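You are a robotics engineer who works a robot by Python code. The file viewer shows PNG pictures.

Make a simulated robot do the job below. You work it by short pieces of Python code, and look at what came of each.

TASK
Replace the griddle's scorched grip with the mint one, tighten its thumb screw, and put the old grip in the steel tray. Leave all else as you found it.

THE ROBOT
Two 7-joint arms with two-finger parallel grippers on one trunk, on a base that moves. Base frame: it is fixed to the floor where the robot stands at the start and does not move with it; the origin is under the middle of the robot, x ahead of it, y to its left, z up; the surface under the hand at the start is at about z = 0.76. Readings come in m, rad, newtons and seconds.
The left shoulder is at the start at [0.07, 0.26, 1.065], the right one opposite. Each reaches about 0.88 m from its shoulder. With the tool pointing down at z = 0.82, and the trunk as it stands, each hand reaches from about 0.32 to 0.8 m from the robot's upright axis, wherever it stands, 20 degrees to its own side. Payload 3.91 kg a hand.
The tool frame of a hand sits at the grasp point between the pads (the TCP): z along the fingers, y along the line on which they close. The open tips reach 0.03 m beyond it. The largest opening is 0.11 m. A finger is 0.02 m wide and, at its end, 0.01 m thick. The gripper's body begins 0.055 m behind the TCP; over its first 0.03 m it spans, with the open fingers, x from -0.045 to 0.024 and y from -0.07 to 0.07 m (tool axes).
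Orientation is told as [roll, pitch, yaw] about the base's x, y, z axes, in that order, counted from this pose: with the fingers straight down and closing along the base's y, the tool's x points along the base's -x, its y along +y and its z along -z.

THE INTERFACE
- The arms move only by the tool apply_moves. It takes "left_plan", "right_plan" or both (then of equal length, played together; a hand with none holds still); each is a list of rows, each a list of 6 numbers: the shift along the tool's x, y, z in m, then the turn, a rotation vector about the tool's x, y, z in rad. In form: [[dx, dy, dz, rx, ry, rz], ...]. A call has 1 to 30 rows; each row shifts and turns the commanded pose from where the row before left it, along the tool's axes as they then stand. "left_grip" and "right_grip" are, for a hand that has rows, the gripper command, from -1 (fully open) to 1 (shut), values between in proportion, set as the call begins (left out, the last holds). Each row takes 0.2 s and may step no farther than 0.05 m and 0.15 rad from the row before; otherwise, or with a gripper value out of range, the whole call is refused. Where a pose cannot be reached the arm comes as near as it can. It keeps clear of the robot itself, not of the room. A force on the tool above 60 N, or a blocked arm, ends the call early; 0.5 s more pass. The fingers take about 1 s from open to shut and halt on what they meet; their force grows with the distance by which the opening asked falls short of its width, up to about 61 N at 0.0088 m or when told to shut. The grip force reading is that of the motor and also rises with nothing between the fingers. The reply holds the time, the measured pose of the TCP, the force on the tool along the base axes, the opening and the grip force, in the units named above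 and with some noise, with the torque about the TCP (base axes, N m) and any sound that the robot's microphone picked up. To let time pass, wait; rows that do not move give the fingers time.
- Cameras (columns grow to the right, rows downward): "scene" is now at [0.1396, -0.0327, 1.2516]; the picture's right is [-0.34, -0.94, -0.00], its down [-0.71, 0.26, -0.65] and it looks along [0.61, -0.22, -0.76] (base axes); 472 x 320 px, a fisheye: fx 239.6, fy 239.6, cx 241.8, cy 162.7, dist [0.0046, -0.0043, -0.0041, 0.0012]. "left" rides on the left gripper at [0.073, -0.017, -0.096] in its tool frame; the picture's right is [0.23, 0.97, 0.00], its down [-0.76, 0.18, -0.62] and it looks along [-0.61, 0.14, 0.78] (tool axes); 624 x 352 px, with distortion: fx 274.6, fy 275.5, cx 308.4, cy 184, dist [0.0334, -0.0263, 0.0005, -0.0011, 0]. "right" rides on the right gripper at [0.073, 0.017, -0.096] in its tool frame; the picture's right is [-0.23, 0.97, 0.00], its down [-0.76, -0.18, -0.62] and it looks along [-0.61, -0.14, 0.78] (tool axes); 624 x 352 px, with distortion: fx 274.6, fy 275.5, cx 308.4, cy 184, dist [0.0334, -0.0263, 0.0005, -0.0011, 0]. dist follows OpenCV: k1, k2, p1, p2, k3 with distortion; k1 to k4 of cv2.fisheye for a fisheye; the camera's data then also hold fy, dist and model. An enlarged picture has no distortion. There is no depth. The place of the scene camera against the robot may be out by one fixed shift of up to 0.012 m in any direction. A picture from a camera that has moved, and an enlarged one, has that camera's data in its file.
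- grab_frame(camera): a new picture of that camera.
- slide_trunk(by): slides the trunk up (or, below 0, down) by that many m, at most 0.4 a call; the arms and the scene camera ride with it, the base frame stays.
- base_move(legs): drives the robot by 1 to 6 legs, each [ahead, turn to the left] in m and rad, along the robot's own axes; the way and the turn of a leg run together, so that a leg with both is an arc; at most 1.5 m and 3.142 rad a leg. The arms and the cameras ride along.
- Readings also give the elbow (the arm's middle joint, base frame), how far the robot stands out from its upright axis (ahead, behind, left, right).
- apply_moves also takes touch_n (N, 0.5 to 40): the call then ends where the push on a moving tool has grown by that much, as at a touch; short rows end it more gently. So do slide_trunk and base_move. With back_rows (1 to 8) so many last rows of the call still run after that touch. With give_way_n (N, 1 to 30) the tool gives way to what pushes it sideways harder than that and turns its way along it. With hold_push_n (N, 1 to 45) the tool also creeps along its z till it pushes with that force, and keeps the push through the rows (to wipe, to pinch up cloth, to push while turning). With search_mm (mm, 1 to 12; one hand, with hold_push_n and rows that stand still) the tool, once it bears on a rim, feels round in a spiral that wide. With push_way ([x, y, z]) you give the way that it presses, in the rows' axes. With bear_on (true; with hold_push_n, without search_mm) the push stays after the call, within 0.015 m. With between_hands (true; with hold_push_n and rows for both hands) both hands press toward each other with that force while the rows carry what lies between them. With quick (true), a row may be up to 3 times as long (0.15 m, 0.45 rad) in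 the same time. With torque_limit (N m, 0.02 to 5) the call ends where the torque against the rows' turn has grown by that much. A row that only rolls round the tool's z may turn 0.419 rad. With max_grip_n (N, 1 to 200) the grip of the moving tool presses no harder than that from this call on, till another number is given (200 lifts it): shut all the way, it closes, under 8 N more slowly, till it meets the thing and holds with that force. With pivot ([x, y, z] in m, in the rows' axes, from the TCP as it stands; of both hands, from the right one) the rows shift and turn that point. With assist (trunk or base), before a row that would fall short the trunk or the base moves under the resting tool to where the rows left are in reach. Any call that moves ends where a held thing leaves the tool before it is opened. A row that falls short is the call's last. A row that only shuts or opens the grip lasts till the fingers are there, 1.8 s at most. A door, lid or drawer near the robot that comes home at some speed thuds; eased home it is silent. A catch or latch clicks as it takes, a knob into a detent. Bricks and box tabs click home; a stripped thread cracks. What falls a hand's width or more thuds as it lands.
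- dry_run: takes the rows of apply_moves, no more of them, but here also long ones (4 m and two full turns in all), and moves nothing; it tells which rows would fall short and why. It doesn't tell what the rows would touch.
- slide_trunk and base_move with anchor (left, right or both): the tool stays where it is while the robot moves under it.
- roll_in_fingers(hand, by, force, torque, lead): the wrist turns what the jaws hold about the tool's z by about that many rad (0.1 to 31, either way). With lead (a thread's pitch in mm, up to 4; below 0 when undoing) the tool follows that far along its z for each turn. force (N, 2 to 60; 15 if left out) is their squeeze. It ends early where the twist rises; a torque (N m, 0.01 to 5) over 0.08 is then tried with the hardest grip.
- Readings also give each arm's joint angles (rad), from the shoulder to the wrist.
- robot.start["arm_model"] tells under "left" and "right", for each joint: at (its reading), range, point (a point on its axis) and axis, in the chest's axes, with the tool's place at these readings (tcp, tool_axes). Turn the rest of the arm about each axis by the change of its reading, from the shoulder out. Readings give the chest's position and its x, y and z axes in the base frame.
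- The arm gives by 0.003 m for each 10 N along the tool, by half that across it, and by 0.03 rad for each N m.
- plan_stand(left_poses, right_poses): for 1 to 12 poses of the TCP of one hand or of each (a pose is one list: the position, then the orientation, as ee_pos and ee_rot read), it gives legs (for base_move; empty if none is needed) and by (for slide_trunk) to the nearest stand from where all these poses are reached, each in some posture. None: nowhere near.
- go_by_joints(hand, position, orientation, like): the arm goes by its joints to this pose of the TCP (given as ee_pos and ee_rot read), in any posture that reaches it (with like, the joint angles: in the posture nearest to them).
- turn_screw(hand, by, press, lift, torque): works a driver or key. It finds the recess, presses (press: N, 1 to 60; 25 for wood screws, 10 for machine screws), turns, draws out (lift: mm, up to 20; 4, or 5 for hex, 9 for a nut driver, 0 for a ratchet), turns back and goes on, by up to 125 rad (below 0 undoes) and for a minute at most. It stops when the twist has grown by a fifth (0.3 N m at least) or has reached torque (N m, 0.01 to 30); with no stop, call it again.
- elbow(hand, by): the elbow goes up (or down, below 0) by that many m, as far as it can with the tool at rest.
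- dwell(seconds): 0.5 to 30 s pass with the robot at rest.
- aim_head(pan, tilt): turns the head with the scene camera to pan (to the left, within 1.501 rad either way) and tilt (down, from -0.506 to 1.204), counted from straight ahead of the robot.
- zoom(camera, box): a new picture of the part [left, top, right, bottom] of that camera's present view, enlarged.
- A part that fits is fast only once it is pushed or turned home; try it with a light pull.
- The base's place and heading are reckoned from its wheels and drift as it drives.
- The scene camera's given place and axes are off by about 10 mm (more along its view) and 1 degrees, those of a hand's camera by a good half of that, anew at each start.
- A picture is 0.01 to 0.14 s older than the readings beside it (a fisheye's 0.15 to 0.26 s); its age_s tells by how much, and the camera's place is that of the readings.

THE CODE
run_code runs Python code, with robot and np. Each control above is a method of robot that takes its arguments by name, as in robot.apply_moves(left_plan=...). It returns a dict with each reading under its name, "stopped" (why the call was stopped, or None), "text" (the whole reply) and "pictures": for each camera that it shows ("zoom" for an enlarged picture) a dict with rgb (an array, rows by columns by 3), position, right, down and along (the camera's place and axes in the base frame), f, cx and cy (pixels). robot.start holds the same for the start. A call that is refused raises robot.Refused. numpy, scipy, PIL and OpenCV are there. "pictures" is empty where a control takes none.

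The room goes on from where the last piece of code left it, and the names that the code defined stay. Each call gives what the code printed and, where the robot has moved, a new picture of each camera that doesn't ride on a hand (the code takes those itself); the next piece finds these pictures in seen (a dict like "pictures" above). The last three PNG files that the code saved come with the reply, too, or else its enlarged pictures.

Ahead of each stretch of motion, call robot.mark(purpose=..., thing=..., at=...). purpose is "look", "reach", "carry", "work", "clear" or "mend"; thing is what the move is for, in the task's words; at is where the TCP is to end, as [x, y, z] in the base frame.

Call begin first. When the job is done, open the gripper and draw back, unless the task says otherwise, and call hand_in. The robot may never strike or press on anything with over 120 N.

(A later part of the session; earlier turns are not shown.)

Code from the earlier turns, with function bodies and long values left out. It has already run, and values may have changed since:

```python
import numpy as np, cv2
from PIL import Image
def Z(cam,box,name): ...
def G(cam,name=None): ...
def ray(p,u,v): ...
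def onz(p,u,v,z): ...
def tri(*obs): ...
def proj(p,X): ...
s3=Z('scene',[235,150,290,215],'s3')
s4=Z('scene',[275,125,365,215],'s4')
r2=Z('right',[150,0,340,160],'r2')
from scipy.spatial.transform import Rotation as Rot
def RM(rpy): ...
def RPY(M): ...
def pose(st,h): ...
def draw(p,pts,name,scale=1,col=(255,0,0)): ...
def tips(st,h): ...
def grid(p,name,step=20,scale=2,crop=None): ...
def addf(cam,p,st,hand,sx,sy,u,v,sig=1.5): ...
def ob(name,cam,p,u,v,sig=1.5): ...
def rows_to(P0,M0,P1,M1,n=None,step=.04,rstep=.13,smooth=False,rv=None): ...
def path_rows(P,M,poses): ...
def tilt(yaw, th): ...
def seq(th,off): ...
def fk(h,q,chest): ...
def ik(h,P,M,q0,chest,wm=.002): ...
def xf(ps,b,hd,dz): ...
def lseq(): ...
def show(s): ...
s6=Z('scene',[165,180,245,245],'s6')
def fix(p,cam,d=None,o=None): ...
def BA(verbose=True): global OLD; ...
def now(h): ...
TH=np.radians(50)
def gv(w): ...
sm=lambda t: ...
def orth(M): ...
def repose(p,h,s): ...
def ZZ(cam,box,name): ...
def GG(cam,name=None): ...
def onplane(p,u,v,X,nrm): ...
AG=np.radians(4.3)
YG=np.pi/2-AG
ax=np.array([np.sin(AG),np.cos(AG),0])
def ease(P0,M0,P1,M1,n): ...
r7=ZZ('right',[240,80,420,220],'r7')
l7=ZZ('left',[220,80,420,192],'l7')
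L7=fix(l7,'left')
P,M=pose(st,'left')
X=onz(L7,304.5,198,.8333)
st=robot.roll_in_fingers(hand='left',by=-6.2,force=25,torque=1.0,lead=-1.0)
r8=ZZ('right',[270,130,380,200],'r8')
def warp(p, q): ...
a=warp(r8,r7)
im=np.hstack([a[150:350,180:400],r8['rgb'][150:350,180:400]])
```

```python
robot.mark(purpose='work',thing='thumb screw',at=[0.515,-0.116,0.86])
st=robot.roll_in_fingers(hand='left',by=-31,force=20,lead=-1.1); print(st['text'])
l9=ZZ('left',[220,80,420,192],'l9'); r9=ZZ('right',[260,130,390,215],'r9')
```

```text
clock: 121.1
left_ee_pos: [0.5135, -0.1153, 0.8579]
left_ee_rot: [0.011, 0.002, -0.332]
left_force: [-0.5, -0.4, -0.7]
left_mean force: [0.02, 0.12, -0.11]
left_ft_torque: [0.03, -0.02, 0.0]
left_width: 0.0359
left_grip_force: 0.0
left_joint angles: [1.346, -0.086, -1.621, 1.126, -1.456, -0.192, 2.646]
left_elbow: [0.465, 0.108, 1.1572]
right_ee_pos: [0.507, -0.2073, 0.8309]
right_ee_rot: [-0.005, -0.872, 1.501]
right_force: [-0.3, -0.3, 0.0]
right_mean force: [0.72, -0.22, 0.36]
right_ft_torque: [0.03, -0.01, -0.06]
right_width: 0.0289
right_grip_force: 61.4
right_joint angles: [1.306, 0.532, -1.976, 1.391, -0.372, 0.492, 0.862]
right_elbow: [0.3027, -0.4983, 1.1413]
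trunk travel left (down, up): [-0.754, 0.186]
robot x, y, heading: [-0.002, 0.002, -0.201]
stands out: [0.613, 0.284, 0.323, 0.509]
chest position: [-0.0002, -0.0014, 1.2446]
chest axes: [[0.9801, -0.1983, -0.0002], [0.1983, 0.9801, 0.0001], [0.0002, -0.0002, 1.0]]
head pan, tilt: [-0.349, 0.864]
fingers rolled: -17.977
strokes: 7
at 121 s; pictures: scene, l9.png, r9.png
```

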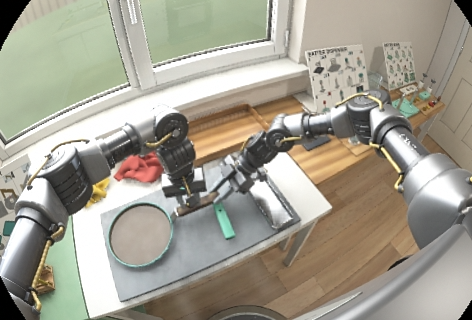

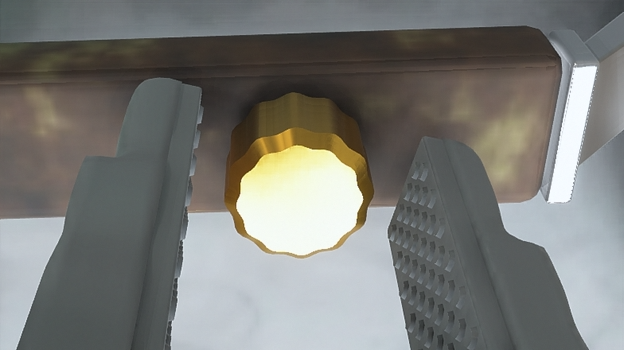

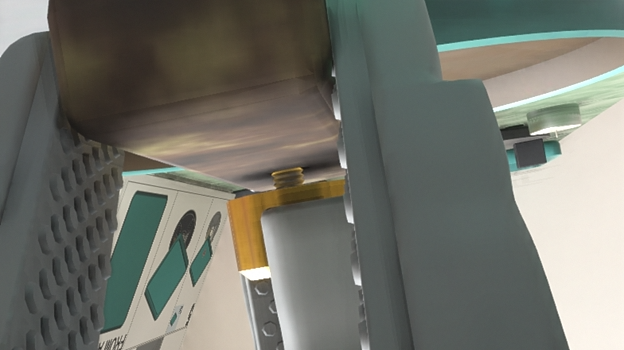

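```python
robot.mark(purpose='work',thing='thumb screw',at=[0.515,-0.116,0.862])
st=robot.roll_in_fingers(hand='left',by=-31,force=20,lead=-1.1); print(st['text'])
l10=ZZ('left',[220,80,420,192],'l10'); r10=ZZ('right',[260,130,390,215],'r10')
```

```text
clock: 137.3
left_ee_pos: [0.5151, -0.1156, 0.8629]
left_ee_rot: [0.01, 0.004, -0.328]
left_force: [0.5, -0.2, -0.6]
left_ft_torque: [-0.01, -0.02, 0.01]
left_width: 0.0225
left_grip_force: 16.5
left_joint angles: [1.393, -0.087, -1.7, 1.148, -1.407, -0.117, 2.683]
left_elbow: [0.4687, 0.1073, 1.1743]
right_ee_pos: [0.5071, -0.2072, 0.8309]
right_ee_rot: [-0.005, -0.872, 1.501]
right_force: [0.3, 0.3, 0.2]
right_ft_torque: [0.04, -0.04, -0.06]
right_width: 0.0289
right_grip_force: 61.0
right_joint angles: [1.304, 0.531, -1.976, 1.389, -0.37, 0.492, 0.862]
right_elbow: [0.3025, -0.5011, 1.1443]
trunk travel left (down, up): [-0.754, 0.186]
robot x, y, heading: [-0.002, 0.002, -0.201]
stands out: [0.613, 0.284, 0.323, 0.509]
chest position: [0.0011, 0.0003, 1.2459]
chest axes: [[0.9802, -0.1983, -0.0003], [0.1983, 0.9802, 0.0001], [0.0003, -0.0002, 1.0]]
head pan, tilt: [-0.349, 0.864]
fingers rolled: -3.142
strokes: 2
stopped: it has come off its thread and is still held
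at 137 s; pictures: scene, l10.png, r10.png
```

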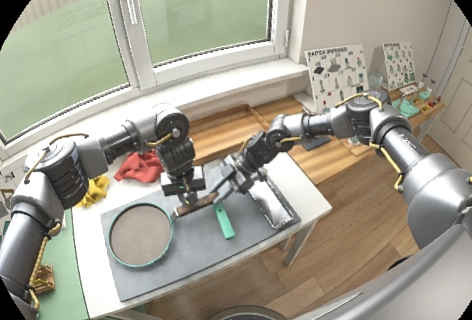

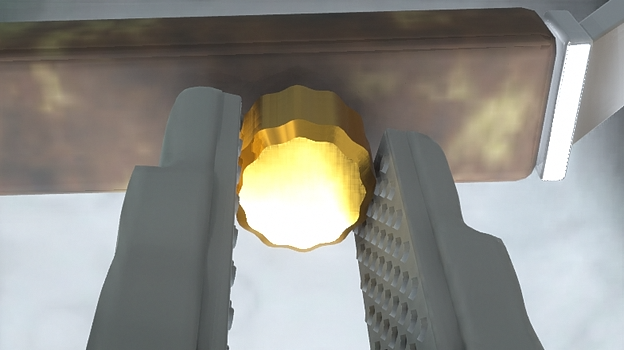

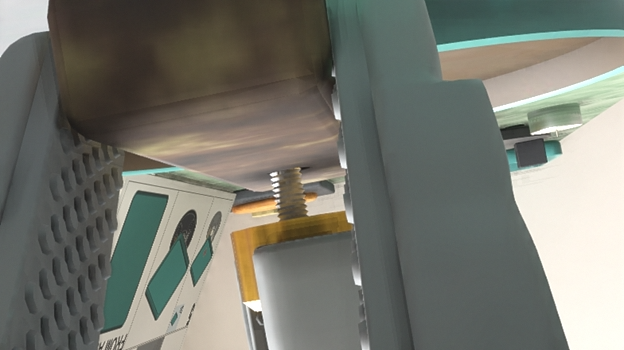

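```python
stOut=st
def mv(h,P1,M1=None,n=5,**kw):
    global st
    P,M=pose(st,h); M1=M if M1 is None else M1
    st=robot.apply_moves(**{h+'_plan':path_rows(P,M,ease(P,M,np.array(P1),M1,n))},**kw); show(st)
    ex=[l for l in st['text'].split('\n') if not l.startswith(('left_','right_','clock','trunk','robot x','stands','chest','head'))]
    if ex: print(ex)
P,M=pose(st,'left')
robot.mark(purpose='carry',thing='thumb screw',at=(P+[0,0,.04]).tolist())
mv('left',P+[0,0,.04],n=7)
l11=ZZ('left',[150,10,450,180],'l11'); r11=ZZ('right',[250,130,410,250],'r11')
```

```text
stopped None t 138.9
left [0.5136, -0.1169, 0.9031] [0.012, 0.004, -0.328] F [-0.8, 0.3, 0.2] T [0.0, 0.01, 0.01] w 0.0224 57.1 q [1.55, -0.089, -1.848, 1.269, -1.314, 0.061, 2.81]
right [0.507, -0.2072, 0.831] [-0.007, -0.871, 1.502] F [1.4, -0.7, -0.9] T [0.02, 0.01, -0.06] w 0.0289 60.9 q [1.302, 0.529, -1.977, 1.382, -0.37, 0.494, 0.859]
chest [-0.0009, -0.0003, 1.248] [-0.002, 0.002, -0.201]
["left joints allow a turn about the tool's z of: [6.283, -0.175]"]
at 139 s; pictures: scene, l11.png, r11.png
```

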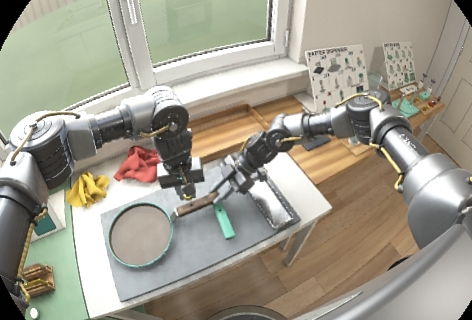

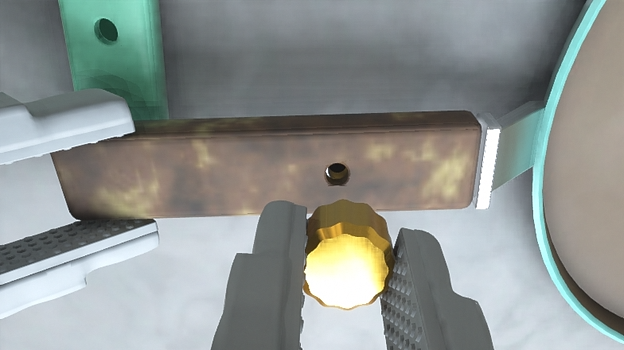

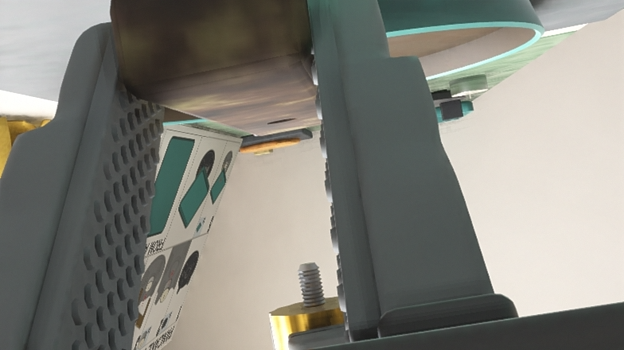

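```python
stG=st
P,M=pose(st,'right')
robot.mark(purpose='work',thing='scorched grip',at=(P-ax*.09).tolist())
mv('right',P-ax*.012,n=4,touch_n=12)
l12=ZZ('left',[150,10,450,180],'l12')
```

```text
stopped None t 140.1
left [0.5141, -0.1156, 0.9026] [0.01, 0.006, -0.328] F [-0.3, 0.6, 0.6] T [-0.01, -0.02, 0.04] w 0.0224 57.8 q [1.55, -0.089, -1.847, 1.267, -1.314, 0.061, 2.808]
right [0.5057, -0.2192, 0.8318] [-0.005, -0.871, 1.503] F [0.4, 0.1, -0.7] T [0.01, 0.01, 0.01] w 0.0289 61.1 q [1.304, 0.548, -1.981, 1.379, -0.375, 0.513, 0.845]
chest [-0.0006, -0.0003, 1.2479] [-0.002, 0.002, -0.201]
["right joints allow a turn about the tool's z of: [2.618, -4.189]"]
at 140 s; pictures: scene, l12.png
```

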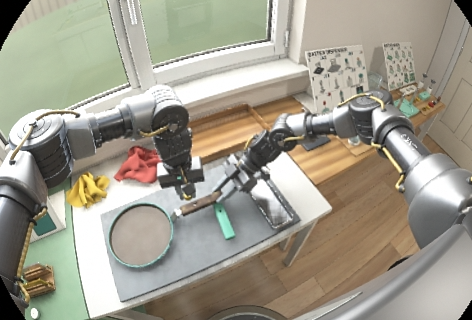

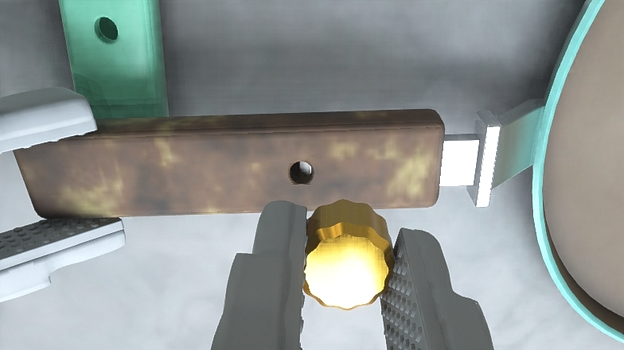

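```python
P0,M0=pose(stG,'right')
mv('right',P0-ax*.105,M0,n=10,touch_n=8)
l13=ZZ('left',[110,10,450,180],'l13'); r13=ZZ('right',[230,80,430,220],'r13')
```

```text
stopped None t 144.3
left [0.5141, -0.1157, 0.9026] [0.01, 0.006, -0.328] F [-0.1, 0.4, -0.1] T [-0.03, -0.02, 0.03] w 0.0224 57.4 q [1.55, -0.089, -1.847, 1.267, -1.314, 0.061, 2.808]
right [0.4989, -0.3132, 0.829] [-0.005, -0.871, 1.503] F [0.5, 0.1, 0.7] T [-0.05, -0.01, 0.0] w 0.0289 61.2 q [1.325, 0.66, -2.019, 1.281, -0.412, 0.696, 0.719]
chest [-0.0006, -0.0004, 1.2479] [-0.002, 0.002, -0.201]
["right joints allow a turn about the tool's z of: [2.967, -4.014]"]
at 144 s; pictures: scene, l13.png, r13.png
```

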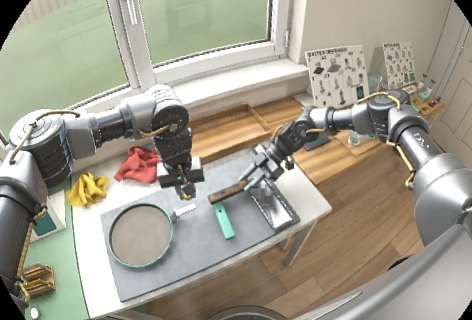

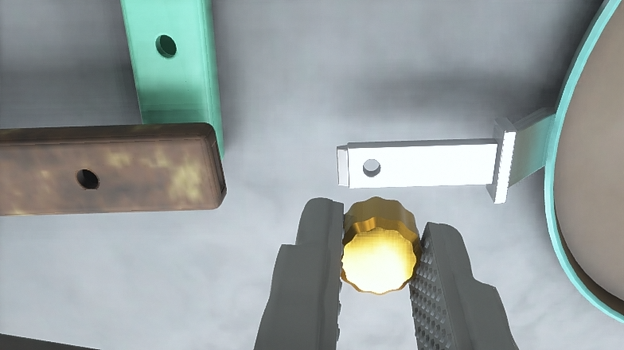

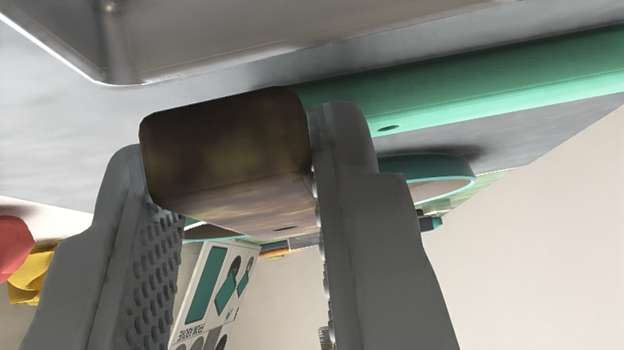

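```python
S4=fix(s4,'scene'); R2=fix(r2,'right'); S3=fix(s3,'scene'); S6=fix(s6,'scene'); L13=fix(l13,'left')
print('rim',tri((S4,63,120),(R2,428,289)),tri((S4,168,97),(R2,300,307)))
c=np.array([onz(S4,*uv,.789) for uv in[(57,119),(171,94),(216,386),(346,351)]]); print(c,c.mean(0))
dt=(c[0]+c[1]-c[2]-c[3]); YT=np.arctan2(dt[1],dt[0]); print(np.degrees(YT))
m=np.array([onz(S3,*uv,.7885) for uv in[(192,395),(284,384),(179.5,159.5),(119,90),(196,73)]]); print(m)
m6=np.array([onz(S6,*uv,.7885) for uv in[(362,365),(416,347),(333,205.5)]]); print(m6)
print('mint hole',onz(L13,166,46,.7885))
for z in(.812,.813):
  print('tang hole',onz(L13,371.5,167,z),'tip',onz(L13,337,148,z-.001),onz(L13,339,185,z-.001),'sh',onz(L13,347,147,z),onz(L13,349,188,z),'root',onz(L13,496,144,z),onz(L13,492,184,z))
P0,M0=pose(stG,'right')
gc=np.array([.5151,-.1155,0])-ax*.0218; gc[2]=.8102
gcT=M0.T@(gc-P0); print(gcT)
TC=c.mean(0); Rz=lambda a:Rot.from_euler('z',a).as_matrix()
MTr=Rz(YT-YG)@M0; PTr=np.array([TC[0],TC[1],.7818])-MTr@gcT; print(PTr,RPY(MTr))
P,M=pose(st,'right'); n=16; Pe=PTr+[0,0,.012]
rp=[]
for i in range(1,n+1):
    t=i/n; Pi=P+(Pe-P)*sm(t/.85); Pi[2]=P[2]+.02*sm(t/.3)+(Pe[2]-P[2]-.02)*sm((t-.65)/.35)
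    a=sm(t/.85)*.5+.5*min(t/.85,1)
    rp.append((Pi,Rot.from_rotvec(Rot.from_matrix(MTr@M.T).as_rotvec()*a).as_matrix()@M))
RP=path_rows(P,M,rp); print(np.linalg.norm(np.array(RP)[:,3:],axis=1).max())
print(robot.dry_run(right_plan=RP+path_rows(*rp[-1],[(PTr,MTr)]))['text'])
```

```text
rim (array([ 0.5221, -0.3057,  0.7902]), [0.0002, 0.0002]) (array([ 0.5186, -0.3754,  0.7878]), [0.0003, 0.0003])
[[ 0.5249 -0.3035  0.789 ]
 [ 0.5195 -0.3774  0.789 ]
 [ 0.3364 -0.2923  0.789 ]
 [ 0.3311 -0.3632  0.789 ]] [ 0.428  -0.3341  0.789 ]
-3.857210408839145
[[ 0.3837 -0.1556  0.7885]
 [ 0.3773 -0.1839  0.7885]
 [ 0.4706 -0.1869  0.7885]
 [ 0.5072 -0.1786  0.7885]
 [ 0.505  -0.2073  0.7885]]
[[ 0.3839 -0.1577  0.7885]
 [ 0.3778 -0.1853  0.7885]
 [ 0.4703 -0.1875  0.7885]]
mint hole [ 0.4695 -0.1864  0.7885]
tang hole [ 0.5134 -0.1152  0.812 ] tip [ 0.5053 -0.1273  0.811 ] [ 0.5195 -0.1284  0.811 ] sh [ 0.505  -0.1236  0.812 ] [ 0.5207 -0.1246  0.812 ] root [ 0.5096 -0.0685  0.812 ] [ 0.525  -0.0691  0.812 ]
tang hole [ 0.513  -0.1152  0.813 ] tip [ 0.505  -0.1273  0.812 ] [ 0.5191 -0.1283  0.812 ] sh [ 0.5047 -0.1235  0.813 ] [ 0.5203 -0.1246  0.813 ] root [ 0.5093 -0.0688  0.813 ] [ 0.5245 -0.0693  0.813 ]
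[-0.0293 -0.0012  0.0671]
[ 0.3579 -0.3282  0.8026] [-0.007  -0.871  -0.0611]
0.1435732823587907
every row is in reach
at 144 s; pictures: scene
```

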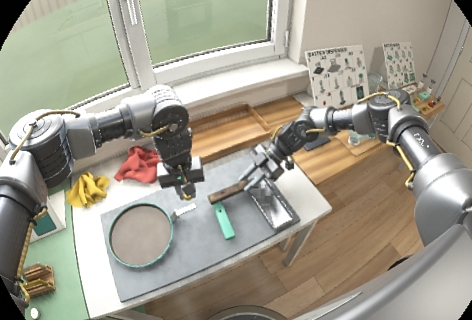

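```python
robot.mark(purpose='carry',thing='old grip to the steel tray',at=PTr.tolist())
st=robot.apply_moves(right_plan=RP); show(st)
if st['stopped'] is None:
    mv('right',PTr-[0,0,.004],MTr,n=5,touch_n=3)
r14=GG('right','r14'); s7=ZZ('scene',[225,160,315,250],'s7')
```

```text
stopped None t 147.8
left [0.514, -0.1158, 0.9026] [0.01, 0.006, -0.328] F [-0.4, 0.9, -0.2] T [-0.02, 0.01, 0.0] w 0.0224 57.2 q [1.567, -0.091, -1.864, 1.279, -1.3, 0.08, 2.822]
right [0.3577, -0.3265, 0.8147] [-0.003, -0.87, -0.062] F [0.1, -0.7, -0.9] T [0.0, 0.04, 0.0] w 0.0289 60.7 q [0.511, 0.867, -1.724, 2.21, 1.059, -1.012, 0.557]
chest [0.0004, 0.0005, 1.2432] [-0.002, 0.002, -0.201]
stopped stopped in row 5 (right hand): the force on the tool changed by as much as was asked; the commanded pose now lies on the row's line, as far along as the tool got t 149.3
left [0.5139, -0.1156, 0.9025] [0.01, 0.006, -0.328] F [-0.4, -0.9, -0.8] T [0.01, 0.03, 0.02] w 0.0224 57.7 q [1.567, -0.091, -1.864, 1.279, -1.3, 0.08, 2.822]
right [0.3591, -0.3286, 0.8051] [-0.002, -0.869, -0.074] F [0.4, 1.1, 0.8] T [0.06, 0.02, -0.01] w 0.0289 60.6 q [0.51, 0.866, -1.726, 2.175, 1.023, -0.998, 0.609]
chest [0.0001, 0.0006, 1.2431] [-0.002, 0.002, -0.201]
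["right joints allow a turn about the tool's z of: [2.443, -3.665]", "stopped in row 5 (right hand): the force on the tool changed by as much as was asked; the commanded pose now lies on the row's line, as far along as the tool got"]
at 149 s; pictures: scene, r14.png, s7.png
```

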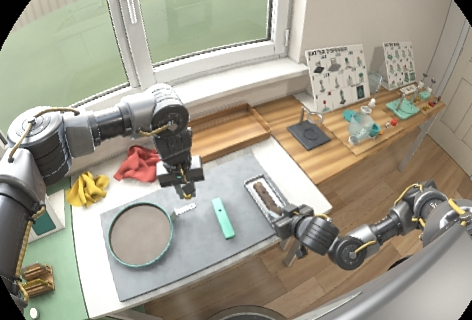

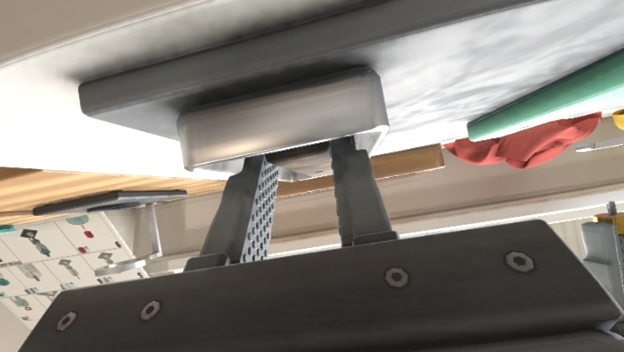

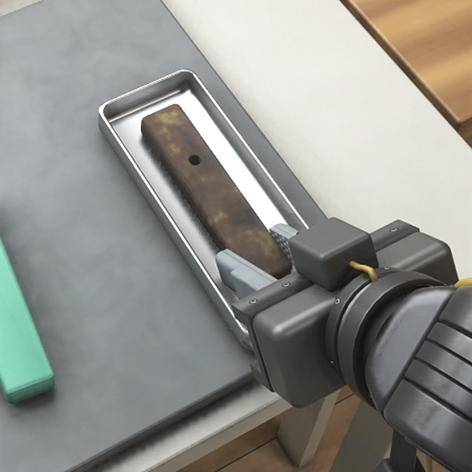

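```python
s8=ZZ('scene',[198,190,250,245],'s8'); l14=ZZ('left',[130,0,270,110],'l14')
S8=fix(s8,'scene'); print(onz(fix(s7,'scene'),194,160,.793))
```

```text
[ 0.4521 -0.3344  0.793 ]
at 149 s; pictures: s8.png, l14.png
```

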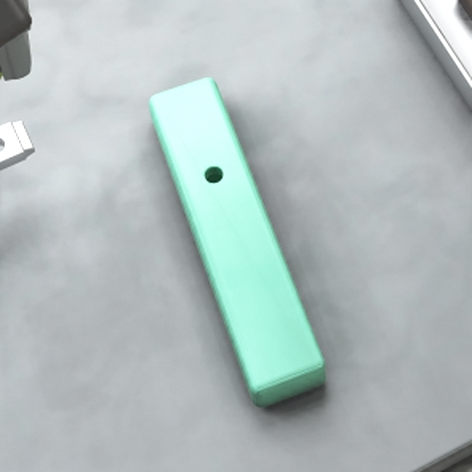

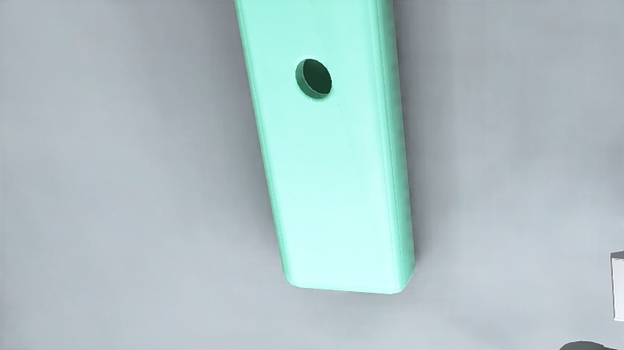

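```python
k=np.array([onz(S8,*uv,.7878) for uv in[(149,97),(213,76),(251,393),(327,366)]]); print(k, onz(S8,213.5,174.5,.7886))
dm=(k[0]+k[1]-k[2]-k[3])/2; print(np.degrees(np.arctan2(dm[1],dm[0])),np.linalg.norm(dm))
L14=fix(l14,'left'); a,b=onz(L14,235,0,.787),onz(L14,285,275,.787); print(a,b,np.degrees(np.arctan2((b-a)[1],(b-a)[0])),onz(L14,313.5,79,.7886),onz(L14,345,291,.788))
YM=np.arctan2(dm[1],dm[0]); HM=np.array([.4701,-.1870,.7886]); um=np.array([np.cos(YM),np.sin(YM),0])
MM=tilt(YM,TH); TM=HM-um*.068; PM=TM-.031*MM[:,2]; PM[2]=.8008; print(PM)
P,M=pose(st,'right'); Pp=PM-.03*MM[:,2]+[0,0,.004]
from scipy.interpolate import CubicSpline
def spline(pts,n,M0,M1,r0=0,r1=1):
    pts=np.array(pts); s=np.r_[0,np.cumsum(np.linalg.norm(np.diff(pts,axis=0),axis=1))]; cs=CubicSpline(s/s[-1],pts,bc_type='natural')
    rv=Rot.from_matrix(M1@M0.T).as_rotvec()
    return [(cs(sm(i/n)),Rot.from_rotvec(rv*sm((i/n-r0)/(r1-r0))).as_matrix()@M0) for i in range(1,n+1)]
rp=spline([P,P+[-.002,0,.02],P+[-.003,.02,.042],[Pp[0],-.22,.848],Pp],12,M,MM,.3,.9)
for a,b in rp: print(a)
RP=path_rows(P,M,rp); d=robot.dry_run(right_plan=RP+path_rows(*rp[-1],[(PM,MM)])); print(d['text'])
if 'every row' in d['text']:
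    robot.mark(purpose='clear',thing='old grip',at=P.tolist())
    st=robot.apply_moves(right_plan=[[0]*6],right_grip=gv(.040)); show(st)
    robot.mark(purpose='reach',thing='mint grip',at=PM.tolist())
    st=robot.apply_moves(right_plan=RP); show(st); print(Pp,RPY(MM))
    r15=ZZ('right',[210,50,430,200],'r15'); s9=ZZ('scene',[195,160,315,260],'s9')
```

```text
[[ 0.5171 -0.1818  0.7878]
 [ 0.512  -0.2096  0.7878]
 [ 0.3827 -0.1565  0.7878]
 [ 0.3768 -0.1859  0.7878]] [ 0.4702 -0.1875  0.7886]
-10.312924731944339 0.1370629929483755
[ 0.4545 -0.1979  0.787 ] [ 0.5094 -0.2077  0.787 ] -10.156135952460462 [ 0.4695 -0.1864  0.7886] [ 0.5144 -0.1942  0.788 ]
[ 0.3798 -0.1706  0.8008]
[ 0.3587 -0.3291  0.8091]
[ 0.3576 -0.3295  0.8199]
[ 0.3565 -0.3238  0.8343]
[ 0.3561 -0.3075  0.8478]
[ 0.3562 -0.2853  0.8557]
[ 0.3566 -0.2605  0.8569]
[ 0.357  -0.2354  0.8526]
[ 0.3573 -0.2127  0.8454]
[ 0.3573 -0.1939  0.8375]
[ 0.3573 -0.1794  0.8305]
[ 0.3572 -0.1699  0.8258]
[ 0.3572 -0.1665  0.8241]
every row is in reach
stopped None t 150.3
left [0.514, -0.1157, 0.9026] [0.01, 0.006, -0.328] F [0.6, 0.1, -0.8] T [0.01, 0.04, -0.03] w 0.0224 57.6 q [1.567, -0.091, -1.864, 1.279, -1.3, 0.08, 2.822]
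right [0.359, -0.3288, 0.8052] [-0.008, -0.874, -0.069] F [-0.6, -0.6, 0.0] T [-0.04, 0.02, -0.03] w 0.0398 0.0 q [0.503, 0.862, -1.723, 2.173, 1.04, -0.993, 0.586]
chest [0.0002, 0.0005, 1.2432] [-0.002, 0.002, -0.201]
stopped None t 153.2
left [0.514, -0.1156, 0.9026] [0.01, 0.006, -0.328] F [0.1, -1.0, -0.3] T [0.0, -0.02, -0.01] w 0.0223 57.8 q [1.569, -0.091, -1.862, 1.279, -1.302, 0.082, 2.822]
right [0.356, -0.1656, 0.8221] [-0.006, -0.875, -0.173] F [0.0, 0.5, 0.4] T [-0.01, 0.01, 0.0] w 0.0398 0.1 q [-0.257, -0.091, -0.808, 2.155, 1.185, -0.763, -0.712]
chest [0.0006, 0.0002, 1.2423] [-0.002, 0.002, -0.201]
[ 0.3572 -0.1665  0.8241] [ 0.     -0.8727 -0.18  ]
at 153 s; pictures: scene, r15.png, s9.png
```

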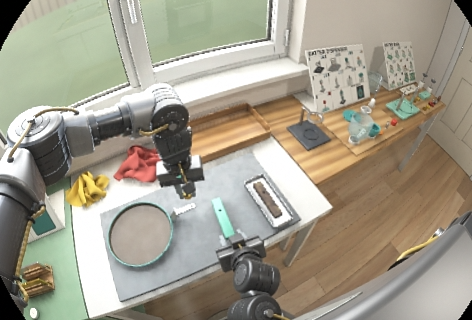

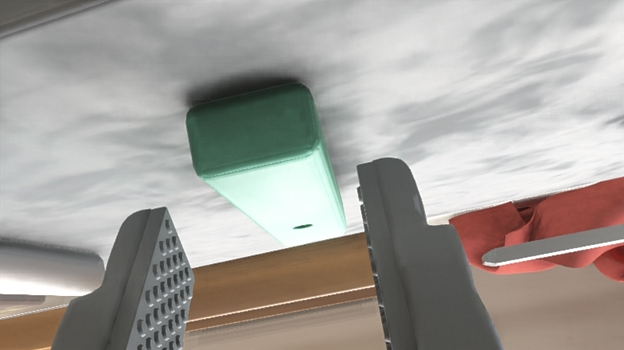

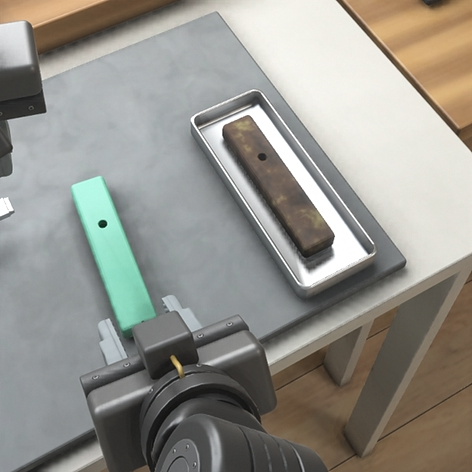

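```python
R15=fix(r15,'right'); E=HM-um*.092
e=np.array([onplane(R15,*uv,E,um) for uv in[(190,140),(316,116),(245,93),(258,163)]]); print(e,E)
print('hole',onplane(R15,303,226.5,HM,um))
for uv in[(482,260),(540,239),(543,255),(615,226),(618,242)]: print('tang',onplane(R15,*uv,[.506,-.12,.81],[np.cos(AG),-np.sin(AG),0]))
```

```text
[[ 0.3771 -0.1842  0.7795]
 [ 0.3822 -0.1561  0.7803]
 [ 0.3796 -0.1704  0.7719]
 [ 0.3796 -0.1702  0.7878]] [ 0.3796 -0.1705  0.7886]
hole [ 0.47   -0.1877  0.7888]
tang [ 0.5053 -0.1297  0.8109]
tang [ 0.5069 -0.1079  0.8072]
tang [ 0.5069 -0.1079  0.8133]
tang [ 0.5089 -0.0819  0.8077]
tang [ 0.5089 -0.0819  0.8136]
at 153 s; pictures: none, as the robot has not moved
```

```python
robot.mark(purpose='reach',thing='mint grip',at=PM.tolist())
mv('right',PM+[0,0,.0004],MM,n=6,touch_n=8)
r16=ZZ('right',[240,80,420,220],'r16')
if st['stopped'] is None:
    st=robot.apply_moves(right_plan=[[0]*6],right_grip=1); show(st); stM=st
    r17=ZZ('right',[240,80,420,220],'r17'); l17=ZZ('left',[130,0,270,110],'l17')
```

```text
stopped None t 155.3
left [0.514, -0.1155, 0.9026] [0.01, 0.006, -0.328] F [-0.8, 0.3, -1.0] T [0.02, 0.0, 0.0] w 0.0223 57.3 q [1.569, -0.091, -1.862, 1.279, -1.302, 0.082, 2.822]
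right [0.3795, -0.169, 0.8029] [-0.006, -0.875, -0.17] F [0.4, 0.4, -0.4] T [0.01, -0.01, 0.02] w 0.0398 0.2 q [-0.195, -0.049, -0.787, 2.047, 1.091, -0.787, -0.548]
chest [0.0006, 0.0003, 1.2423] [-0.002, 0.002, -0.201]
["right joints allow a turn about the tool's z of: [0.873, -2.443]"]
stopped None t 156.2
left [0.514, -0.1156, 0.9026] [0.01, 0.006, -0.328] F [0.1, -0.6, -0.4] T [-0.04, -0.05, -0.01] w 0.0223 57.3 q [1.569, -0.091, -1.862, 1.279, -1.302, 0.082, 2.822]
right [0.3796, -0.1692, 0.8027] [-0.001, -0.873, -0.175] F [0.3, -1.0, 0.2] T [0.02, 0.02, -0.04] w 0.0289 60.7 q [-0.195, -0.047, -0.787, 2.047, 1.087, -0.789, -0.539]
chest [0.0006, 0.0002, 1.2423] [-0.002, 0.002, -0.201]
at 156 s; pictures: scene, r16.png, r17.png, l17.png
```

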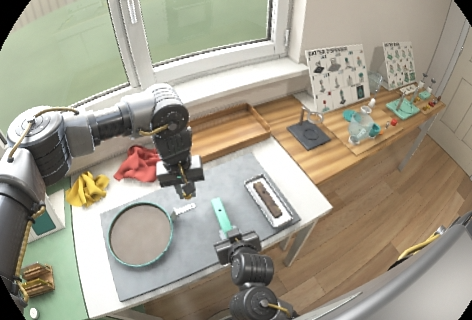

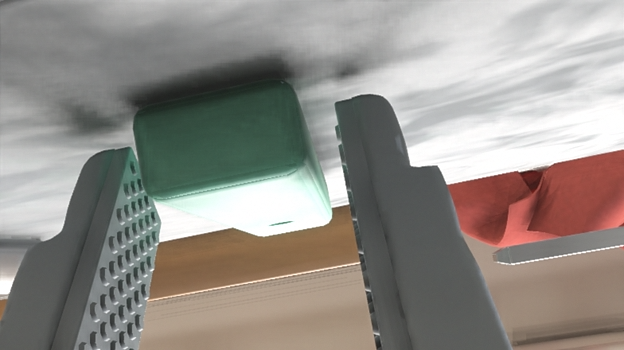

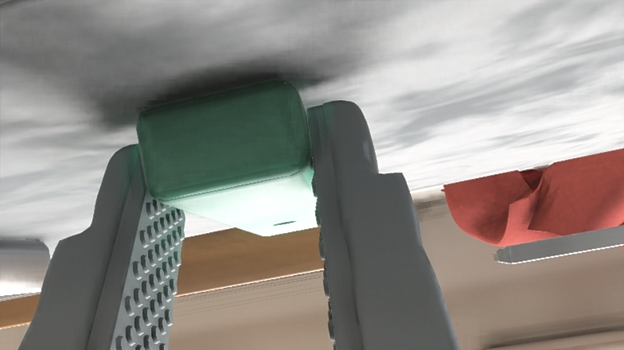

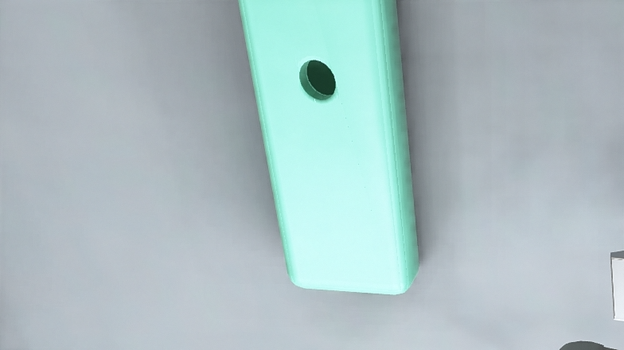

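```python
P,M=pose(st,'right'); P0,M0=pose(stG,'right')
MI=tilt(np.pi/2-np.radians(4.2),TH)
fe=HM+um*.0465; fe[2]=.7797; feT=M.T@(fe-P); print(feT)
Pe=P0-ax*.072+[0,0,.001]; fe1=Pe+MI@feT; print(fe1)
n=20; rv=Rot.from_matrix(MI@M.T).as_rotvec(); rp=[]
for i in range(1,n+1):
    t=i/n; u=np.clip((t-.08)/.82,0,1); a=.5*sm(u)+.5*u
    Mi=Rot.from_rotvec(rv*a).as_matrix()@M
    f=fe+(fe1-fe)*sm((t-.3)/.7); f[2]=fe[2]+(fe1[2]+.006-fe[2])*sm(t/.3)-.006*sm((t-.7)/.3)
    rp.append((f-Mi@feT,Mi))
RP=path_rows(P,M,rp); print(np.linalg.norm(np.array(RP)[:,3:],axis=1).max(), np.array([a for a,b in rp]))
d=robot.dry_run(right_plan=RP+path_rows(*rp[-1],[(P0,MI)])); print(d['text'])
if 'every row' in d['text']:
    robot.mark(purpose='carry',thing='mint grip',at=Pe.tolist())
    st=robot.apply_moves(right_plan=RP); show(st); print(Pe,RPY(MI))
    l18=ZZ('left',[150,10,450,180],'l18'); r18=ZZ('right',[240,80,420,220],'r18'); s10=ZZ('scene',[165,185,235,235],'s10')
```

```text
[-0.0715 -0.0019  0.1211]
[ 0.5136 -0.1408  0.809 ]
0.12733770902237576 [[ 0.3796 -0.1692  0.8053]
 [ 0.3791 -0.1722  0.8118]
 [ 0.3778 -0.1814  0.8203]
 [ 0.3771 -0.1928  0.8288]
 [ 0.3775 -0.206   0.8354]
 [ 0.3794 -0.2206  0.838 ]
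 [ 0.3832 -0.2353  0.838 ]
 [ 0.3891 -0.2489  0.838 ]
 [ 0.397  -0.2608  0.838 ]
 [ 0.4069 -0.271   0.838 ]
 [ 0.4185 -0.2789  0.838 ]
 [ 0.4314 -0.2845  0.838 ]
 [ 0.4449 -0.2879  0.838 ]
 [ 0.4585 -0.2892  0.838 ]
 [ 0.4715 -0.2886  0.8376]
 [ 0.4834 -0.2869  0.8364]
 [ 0.4936 -0.2845  0.835 ]
 [ 0.5017 -0.282   0.8336]
 [ 0.5016 -0.2798  0.8324]
 [ 0.5016 -0.279   0.832 ]]
every row is in reach
stopped None t 160.4
left [0.5138, -0.1159, 0.9027] [0.01, 0.006, -0.328] F [-0.1, -0.5, -1.1] T [-0.01, 0.0, 0.01] w 0.0223 57.1 q [1.569, -0.091, -1.862, 1.279, -1.302, 0.082, 2.822]
right [0.5, -0.2812, 0.8303] [0.003, -0.87, 1.494] F [-0.5, 0.3, -0.8] T [-0.08, 0.02, 0.05] w 0.0289 61.2 q [0.988, 0.597, -1.197, 1.187, -1.124, 0.384, 0.328]
chest [0.0004, -0.0001, 1.2423] [-0.002, 0.002, -0.201]
[ 0.5016 -0.279   0.832 ] [ 0.     -0.8727  1.4975]
at 160 s; pictures: scene, l18.png, r18.png, s10.png
```

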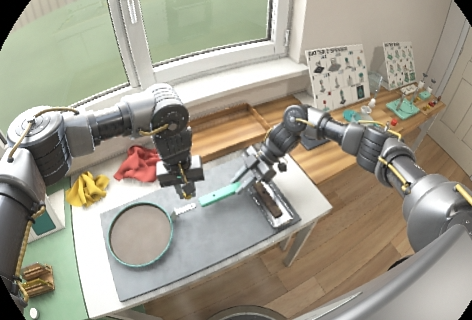

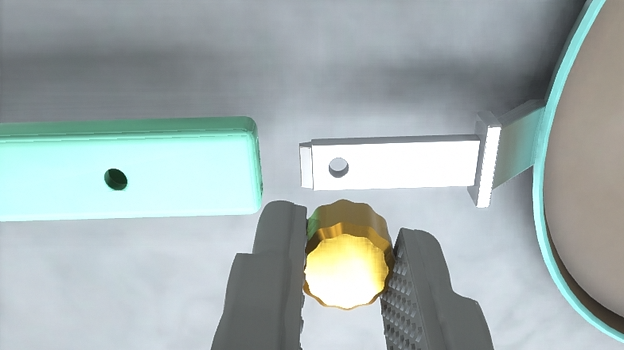

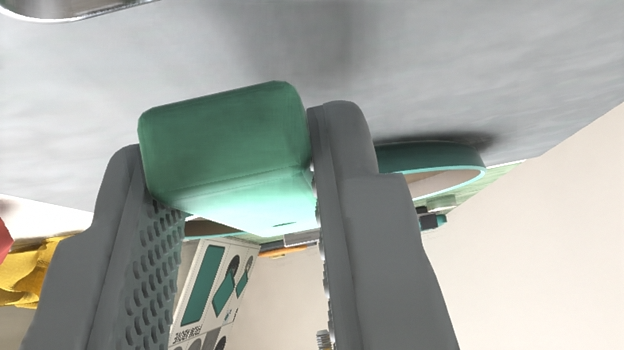

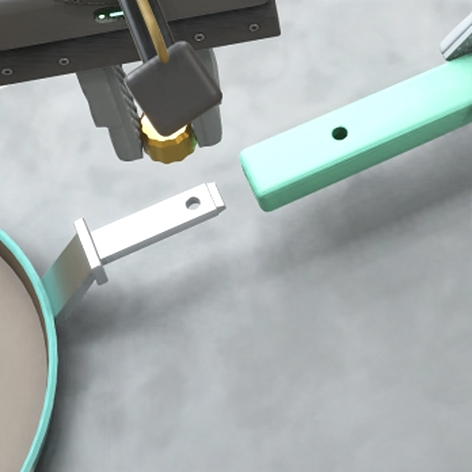

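```python
r19=ZZ('right',[295,145,350,185],'r19'); l19=ZZ('left',[235,50,335,120],'l19')
L18=fix(l18,'left');R18=fix(r18,'right');S10=fix(s10,'scene')
print('mint hole',tri((L18,116,179.5),(R18,284,224)),tri((L18,116,179.5),(S10,339.5,133.5)))
print('tang hole',tri((L18,338.5,167),(S10,193,203.5)),onz(L18,338.5,167,.8135))
L11=fix(l11,'left');R11=fix(r11,'right');L13=fix(l13,'left');R13=fix(r13,'right');L12=fix(l12,'left')
print('old hole seated',tri((L11,337,174.5),(R11,278,122)),'pulled',tri((L13,88,179),(R13,285,229)))
P,M=pose(st,'right'); print('pred front',P+M@feT)
```

```text
mint hole (array([ 0.5076, -0.1884,  0.8175]), [0.0003, 0.0003]) (array([ 0.5092, -0.1901,  0.8158]), [0.001, 0.001])
tang hole (array([ 0.5116, -0.1156,  0.8167]), [0.0004, 0.0004]) [ 0.5129 -0.1152  0.8135]
old hole seated (array([ 0.5139, -0.1169,  0.8197]), [0.0007, 0.0007]) pulled (array([ 0.5055, -0.2199,  0.8175]), [0.0006, 0.0006])
pred front [ 0.5122 -0.1431  0.8069]
at 160 s; pictures: r19.png, l19.png
```

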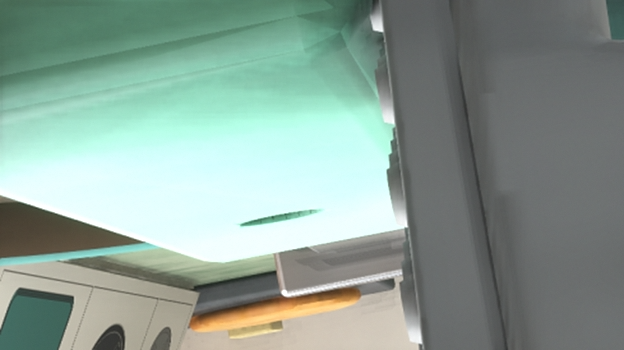

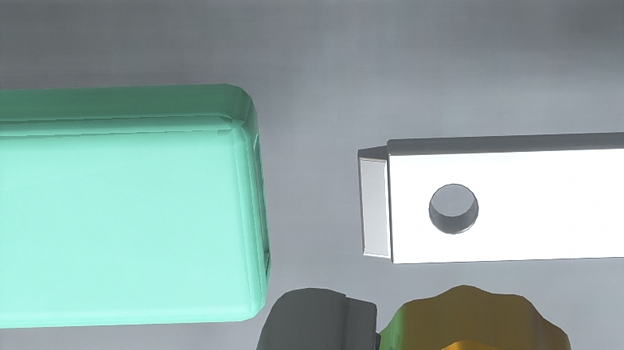

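```python
R19=fix(r19,'right');L19=fix(l19,'left')
for uv in[(228,262),(330,243),(403,229)]: print('mint front top',onplane(R19,*uv,[.512,-.1445,.81],ax))
for uv in[(287,296),(400,276)]: print('collar top',onplane(R19,*uv,[.518,-.0655,.81],ax))
print('mint hole',onplane(R19,280,218,[.5076,-.1884,.81],ax))
for uv in[(185,160),(300,160)]: pass
print('old hole',onz(L11,337,174.5,.819),onz(L12,301.5,172.5,.819))
def line(p,uvs,z):
    q=np.array([onz(p,*uv,z) for uv in uvs]); d=q[1]-q[0]; return q,np.degrees(np.arctan2(d[0],d[1]))
print('tang near',line(L18,[(313,145),(478,140)],.8135),'far',line(L18,[(315,190),(474,185.5)],.8135))
print('mint far',line(L18,[(0,221),(250,214.5)],.816))
print('old far',line(L11,[(160,217),(465,208)],.8175))
print('front mid',onz(L19,243,215,.8175),'tip mid',onz(L19,362,203,.812))
```

```text
mint front top [ 0.5211 -0.1452  0.8175]
mint front top [ 0.5102 -0.1444  0.8175]
mint front top [ 0.5024 -0.1438  0.8175]
collar top [ 0.5295 -0.0664  0.8183]
collar top [ 0.5137 -0.0652  0.8184]
mint hole [ 0.5073 -0.1884  0.8176]
old hole [ 0.5135 -0.1168  0.819 ] [ 0.5117 -0.1271  0.819 ]
tang near (array([[ 0.5048, -0.1229,  0.8135],
       [ 0.5088, -0.0691,  0.8135]]), np.float64(4.2430750797911445)) far (array([[ 0.52  , -0.1239,  0.8135],
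       [ 0.5242, -0.0695,  0.8135]]), np.float64(4.374753121212449))
mint far (array([[ 0.5186, -0.2335,  0.816 ],
       [ 0.5254, -0.1472,  0.816 ]]), np.float64(4.52522796011617))
old far (array([[ 0.5225, -0.1788,  0.8175],
       [ 0.5305, -0.0738,  0.8175]]), np.float64(4.349347067575892))
front mid [ 0.5095 -0.1436  0.8175] tip mid [ 0.5116 -0.1278  0.812 ]
at 160 s; pictures: none, as the robot has not moved
```

```python
P,M=pose(st,'right'); off=np.array([-.0003,0,.0013])
ds=[.004,.009,.013,.016,.019,.023,.028]
rp=[(P+off*min(1,(i+1)/2)+ax*d_,M) for i,d_ in enumerate(ds)]
Pins=P+off+ax*.073
robot.mark(purpose='work',thing='mint grip onto the tang',at=Pins.tolist())
st=robot.apply_moves(right_plan=path_rows(P,M,rp),touch_n=3); show(st); print(rp[-1][0])
l20=ZZ('left',[150,10,450,180],'l20'); r20=ZZ('right',[295,145,350,185],'r20')
```

```text
stopped None t 162.2
left [0.5141, -0.1156, 0.9025] [0.01, 0.006, -0.328] F [0.1, -0.3, 0.6] T [-0.02, 0.03, -0.03] w 0.0223 57.4 q [1.569, -0.091, -1.862, 1.279, -1.302, 0.082, 2.822]
right [0.5023, -0.2518, 0.832] [-0.002, -0.872, 1.496] F [0.4, 0.6, -1.2] T [-0.09, -0.01, 0.01] w 0.0289 61.1 q [0.965, 0.571, -1.175, 1.243, -1.1, 0.33, 0.384]
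chest [0.0008, 0.0001, 1.2423] [-0.002, 0.002, -0.201]
[ 0.5018 -0.2533  0.8316]
at 162 s; pictures: scene, l20.png, r20.png
```

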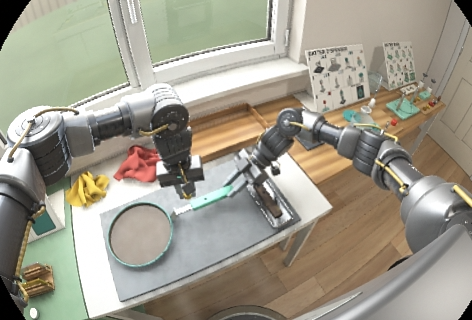

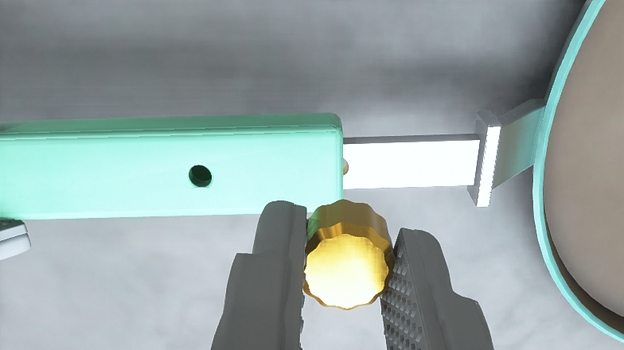

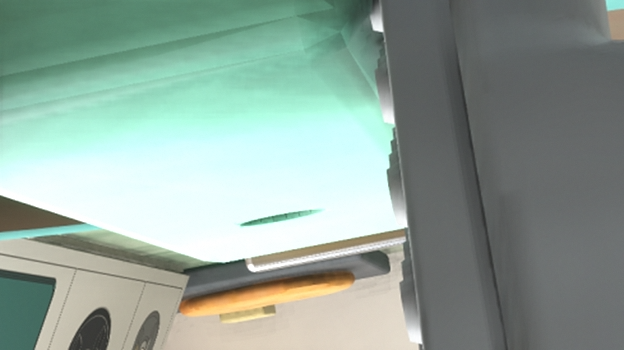

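```python
L20=fix(l20,'left'); rem=(onz(L11,337,174.5,.819)-onz(L20,200,176,.819))@ax; print(rem)
P,M=pose(st,'right')
ds=np.r_[np.arange(.005,rem-.003,.005),rem-.002,rem,rem+.0015]
st=robot.apply_moves(right_plan=path_rows(P,M,[(P+ax*d_,M) for d_ in ds]),touch_n=3); show(st)
l21=ZZ('left',[150,10,450,180],'l21'); l22=ZZ('left',[290,55,400,120],'l22')
```

```text
0.04347361849856367
stopped None t 164.9
left [0.514, -0.1157, 0.9026] [0.01, 0.006, -0.328] F [0.0, -0.4, -0.5] T [0.0, 0.02, 0.02] w 0.0223 57.9 q [1.569, -0.091, -1.862, 1.279, -1.302, 0.082, 2.822]
right [0.5065, -0.208, 0.8333] [-0.002, -0.872, 1.498] F [0.2, -0.2, -0.8] T [-0.04, 0.02, 0.02] w 0.0289 60.8 q [0.949, 0.508, -1.161, 1.281, -1.073, 0.255, 0.45]
chest [0.0007, -0.0, 1.2423] [-0.002, 0.002, -0.201]
at 165 s; pictures: scene, l21.png, l22.png
```

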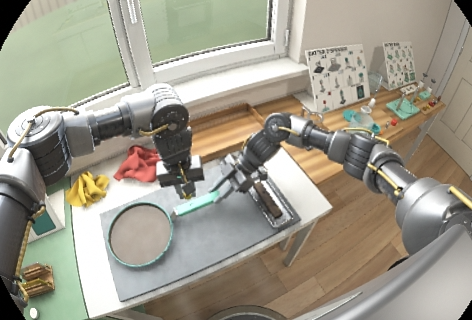

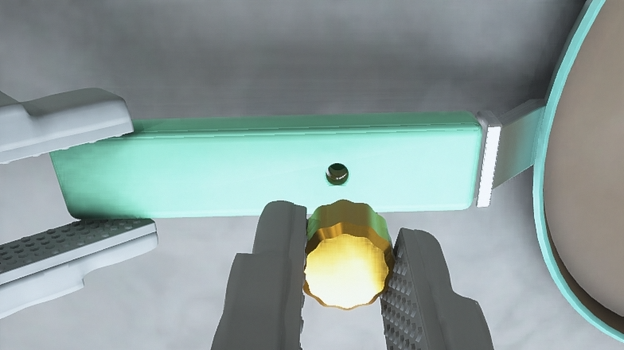

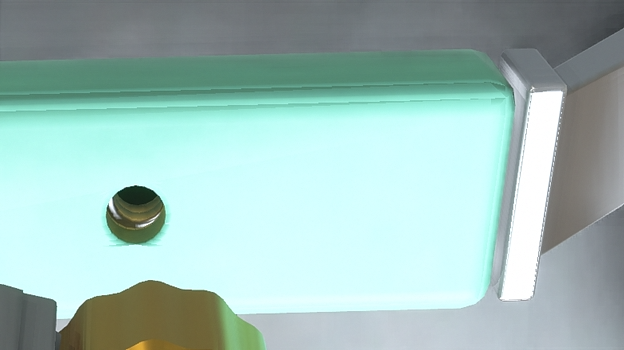

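```python
L10=fix(l10,'left'); Po,Mo=pose(stOut,'left')
X=onplane(L10,303,192.5,Po+Mo@[0,0,.0197],Mo[:,2]); scT=Mo.T@(X-Po); print('head in tool',scT)
tipT=np.array([scT[0],scT[1],.0455])
print('tip at out',Po+Mo@tipT,'collar then',onz(L10,555,180,.8185),onz(L10,579,43,.8185))
L21=fix(l21,'left'); L22=fix(l22,'left'); P,M=pose(st,'left')
H=onz(L22,135.5,214,.819); print('hole now',H,'collar now',onz(L22,515,300,.8185),onz(L22,546,92,.8185),'tip now',P+M@tipT)
MV=tilt(-.328,0); MV=Rot.from_rotvec([0,0,0]).as_matrix()@MV
Pa=np.array([H[0],H[1],.8225])-MV@tipT; print(Pa)
robot.mark(purpose='carry',thing='thumb screw to the mint grip',at=[float(Pa[0]),float(Pa[1]),.8585])
mv('left',Pa,MV,n=7,touch_n=3)
l23=ZZ('left',[220,80,420,192],'l23'); r23=ZZ('right',[295,145,360,195],'r23')
```

```text
head in tool [ 0.0013 -0.0004  0.0197]
tip at out [ 0.5137 -0.1151  0.8174] collar then [ 0.5306 -0.0671  0.8185] [ 0.504  -0.0658  0.8185]
hole now [ 0.5133 -0.1157  0.819 ] collar now [ 0.5301 -0.0672  0.8185] [ 0.5038 -0.0653  0.8185] tip now [ 0.5125 -0.1152  0.8571]
[ 0.5147 -0.1157  0.868 ]
stopped None t 166.9
left [0.5147, -0.1177, 0.8672] [-0.001, -0.001, -0.328] F [0.1, -0.8, -1.0] T [0.0, 0.01, -0.01] w 0.0223 57.5 q [1.503, -0.096, -1.892, 1.232, -1.253, 0.037, 2.789]
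right [0.5067, -0.208, 0.8335] [-0.005, -0.874, 1.496] F [-0.2, 0.6, -1.1] T [-0.12, 0.02, 0.04] w 0.0289 61.0 q [0.949, 0.508, -1.162, 1.281, -1.075, 0.253, 0.45]
chest [0.0009, 0.0001, 1.2423] [-0.002, 0.002, -0.201]
["left joints allow a turn about the tool's z of: [6.109, -0.349]"]
at 167 s; pictures: scene, l23.png, r23.png
```

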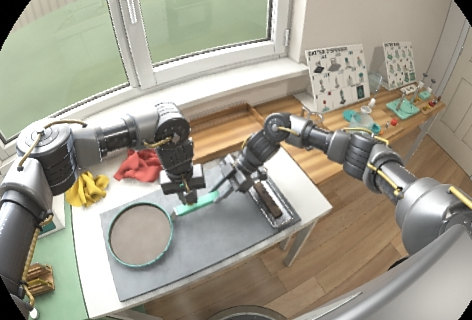

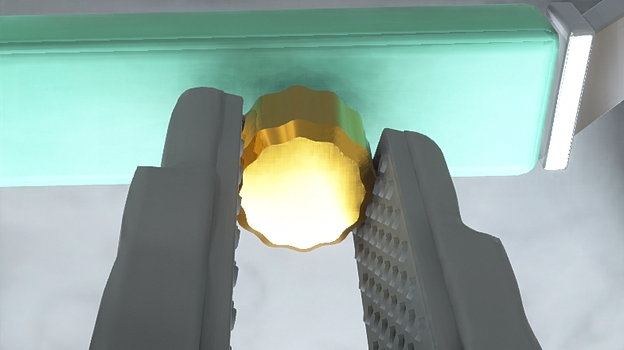

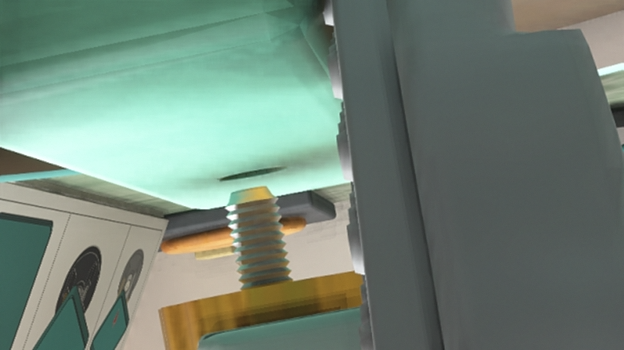

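```python
L23=fix(l23,'left'); R23=fix(r23,'right'); P,M=pose(st,'left')
c1=(onz(L23,556,169,.8185)+onz(L23,580,36,.8185))/2; c0=(onz(L22,515,300,.8185)+onz(L22,546,92,.8185))/2
Hn=H+(c1-c0); tip=P+M@tipT; print('hole',Hn,'tip',tip,'need',Hn-tip)
h_=onplane(R23,252.5,174,Hn,ax); t_=onplane(R23,250,189,tip,ax); b_=onplane(R23,267,284,tip,ax); print('right cam hole',h_,'tip',t_,'root',b_,h_-t_)
print('dia',np.linalg.norm(onplane(R23,219,180,Hn,ax)-onplane(R23,287,168,Hn,ax)),np.linalg.norm(onplane(R23,228,226,Hn,ax)-onplane(R23,282,217,Hn,ax)))
```

```text
hole [ 0.5133 -0.1173  0.819 ] tip [ 0.5133 -0.1177  0.8217] need [-0.      0.0004 -0.0027]
right cam hole [ 0.5139 -0.1174  0.8213] tip [ 0.5144 -0.1178  0.8229] root [ 0.5143 -0.1178  0.8333] [-0.0005  0.0004 -0.0016]
dia 0.00746934287024122 0.005922928925229621
at 167 s; pictures: none, as the robot has not moved
```

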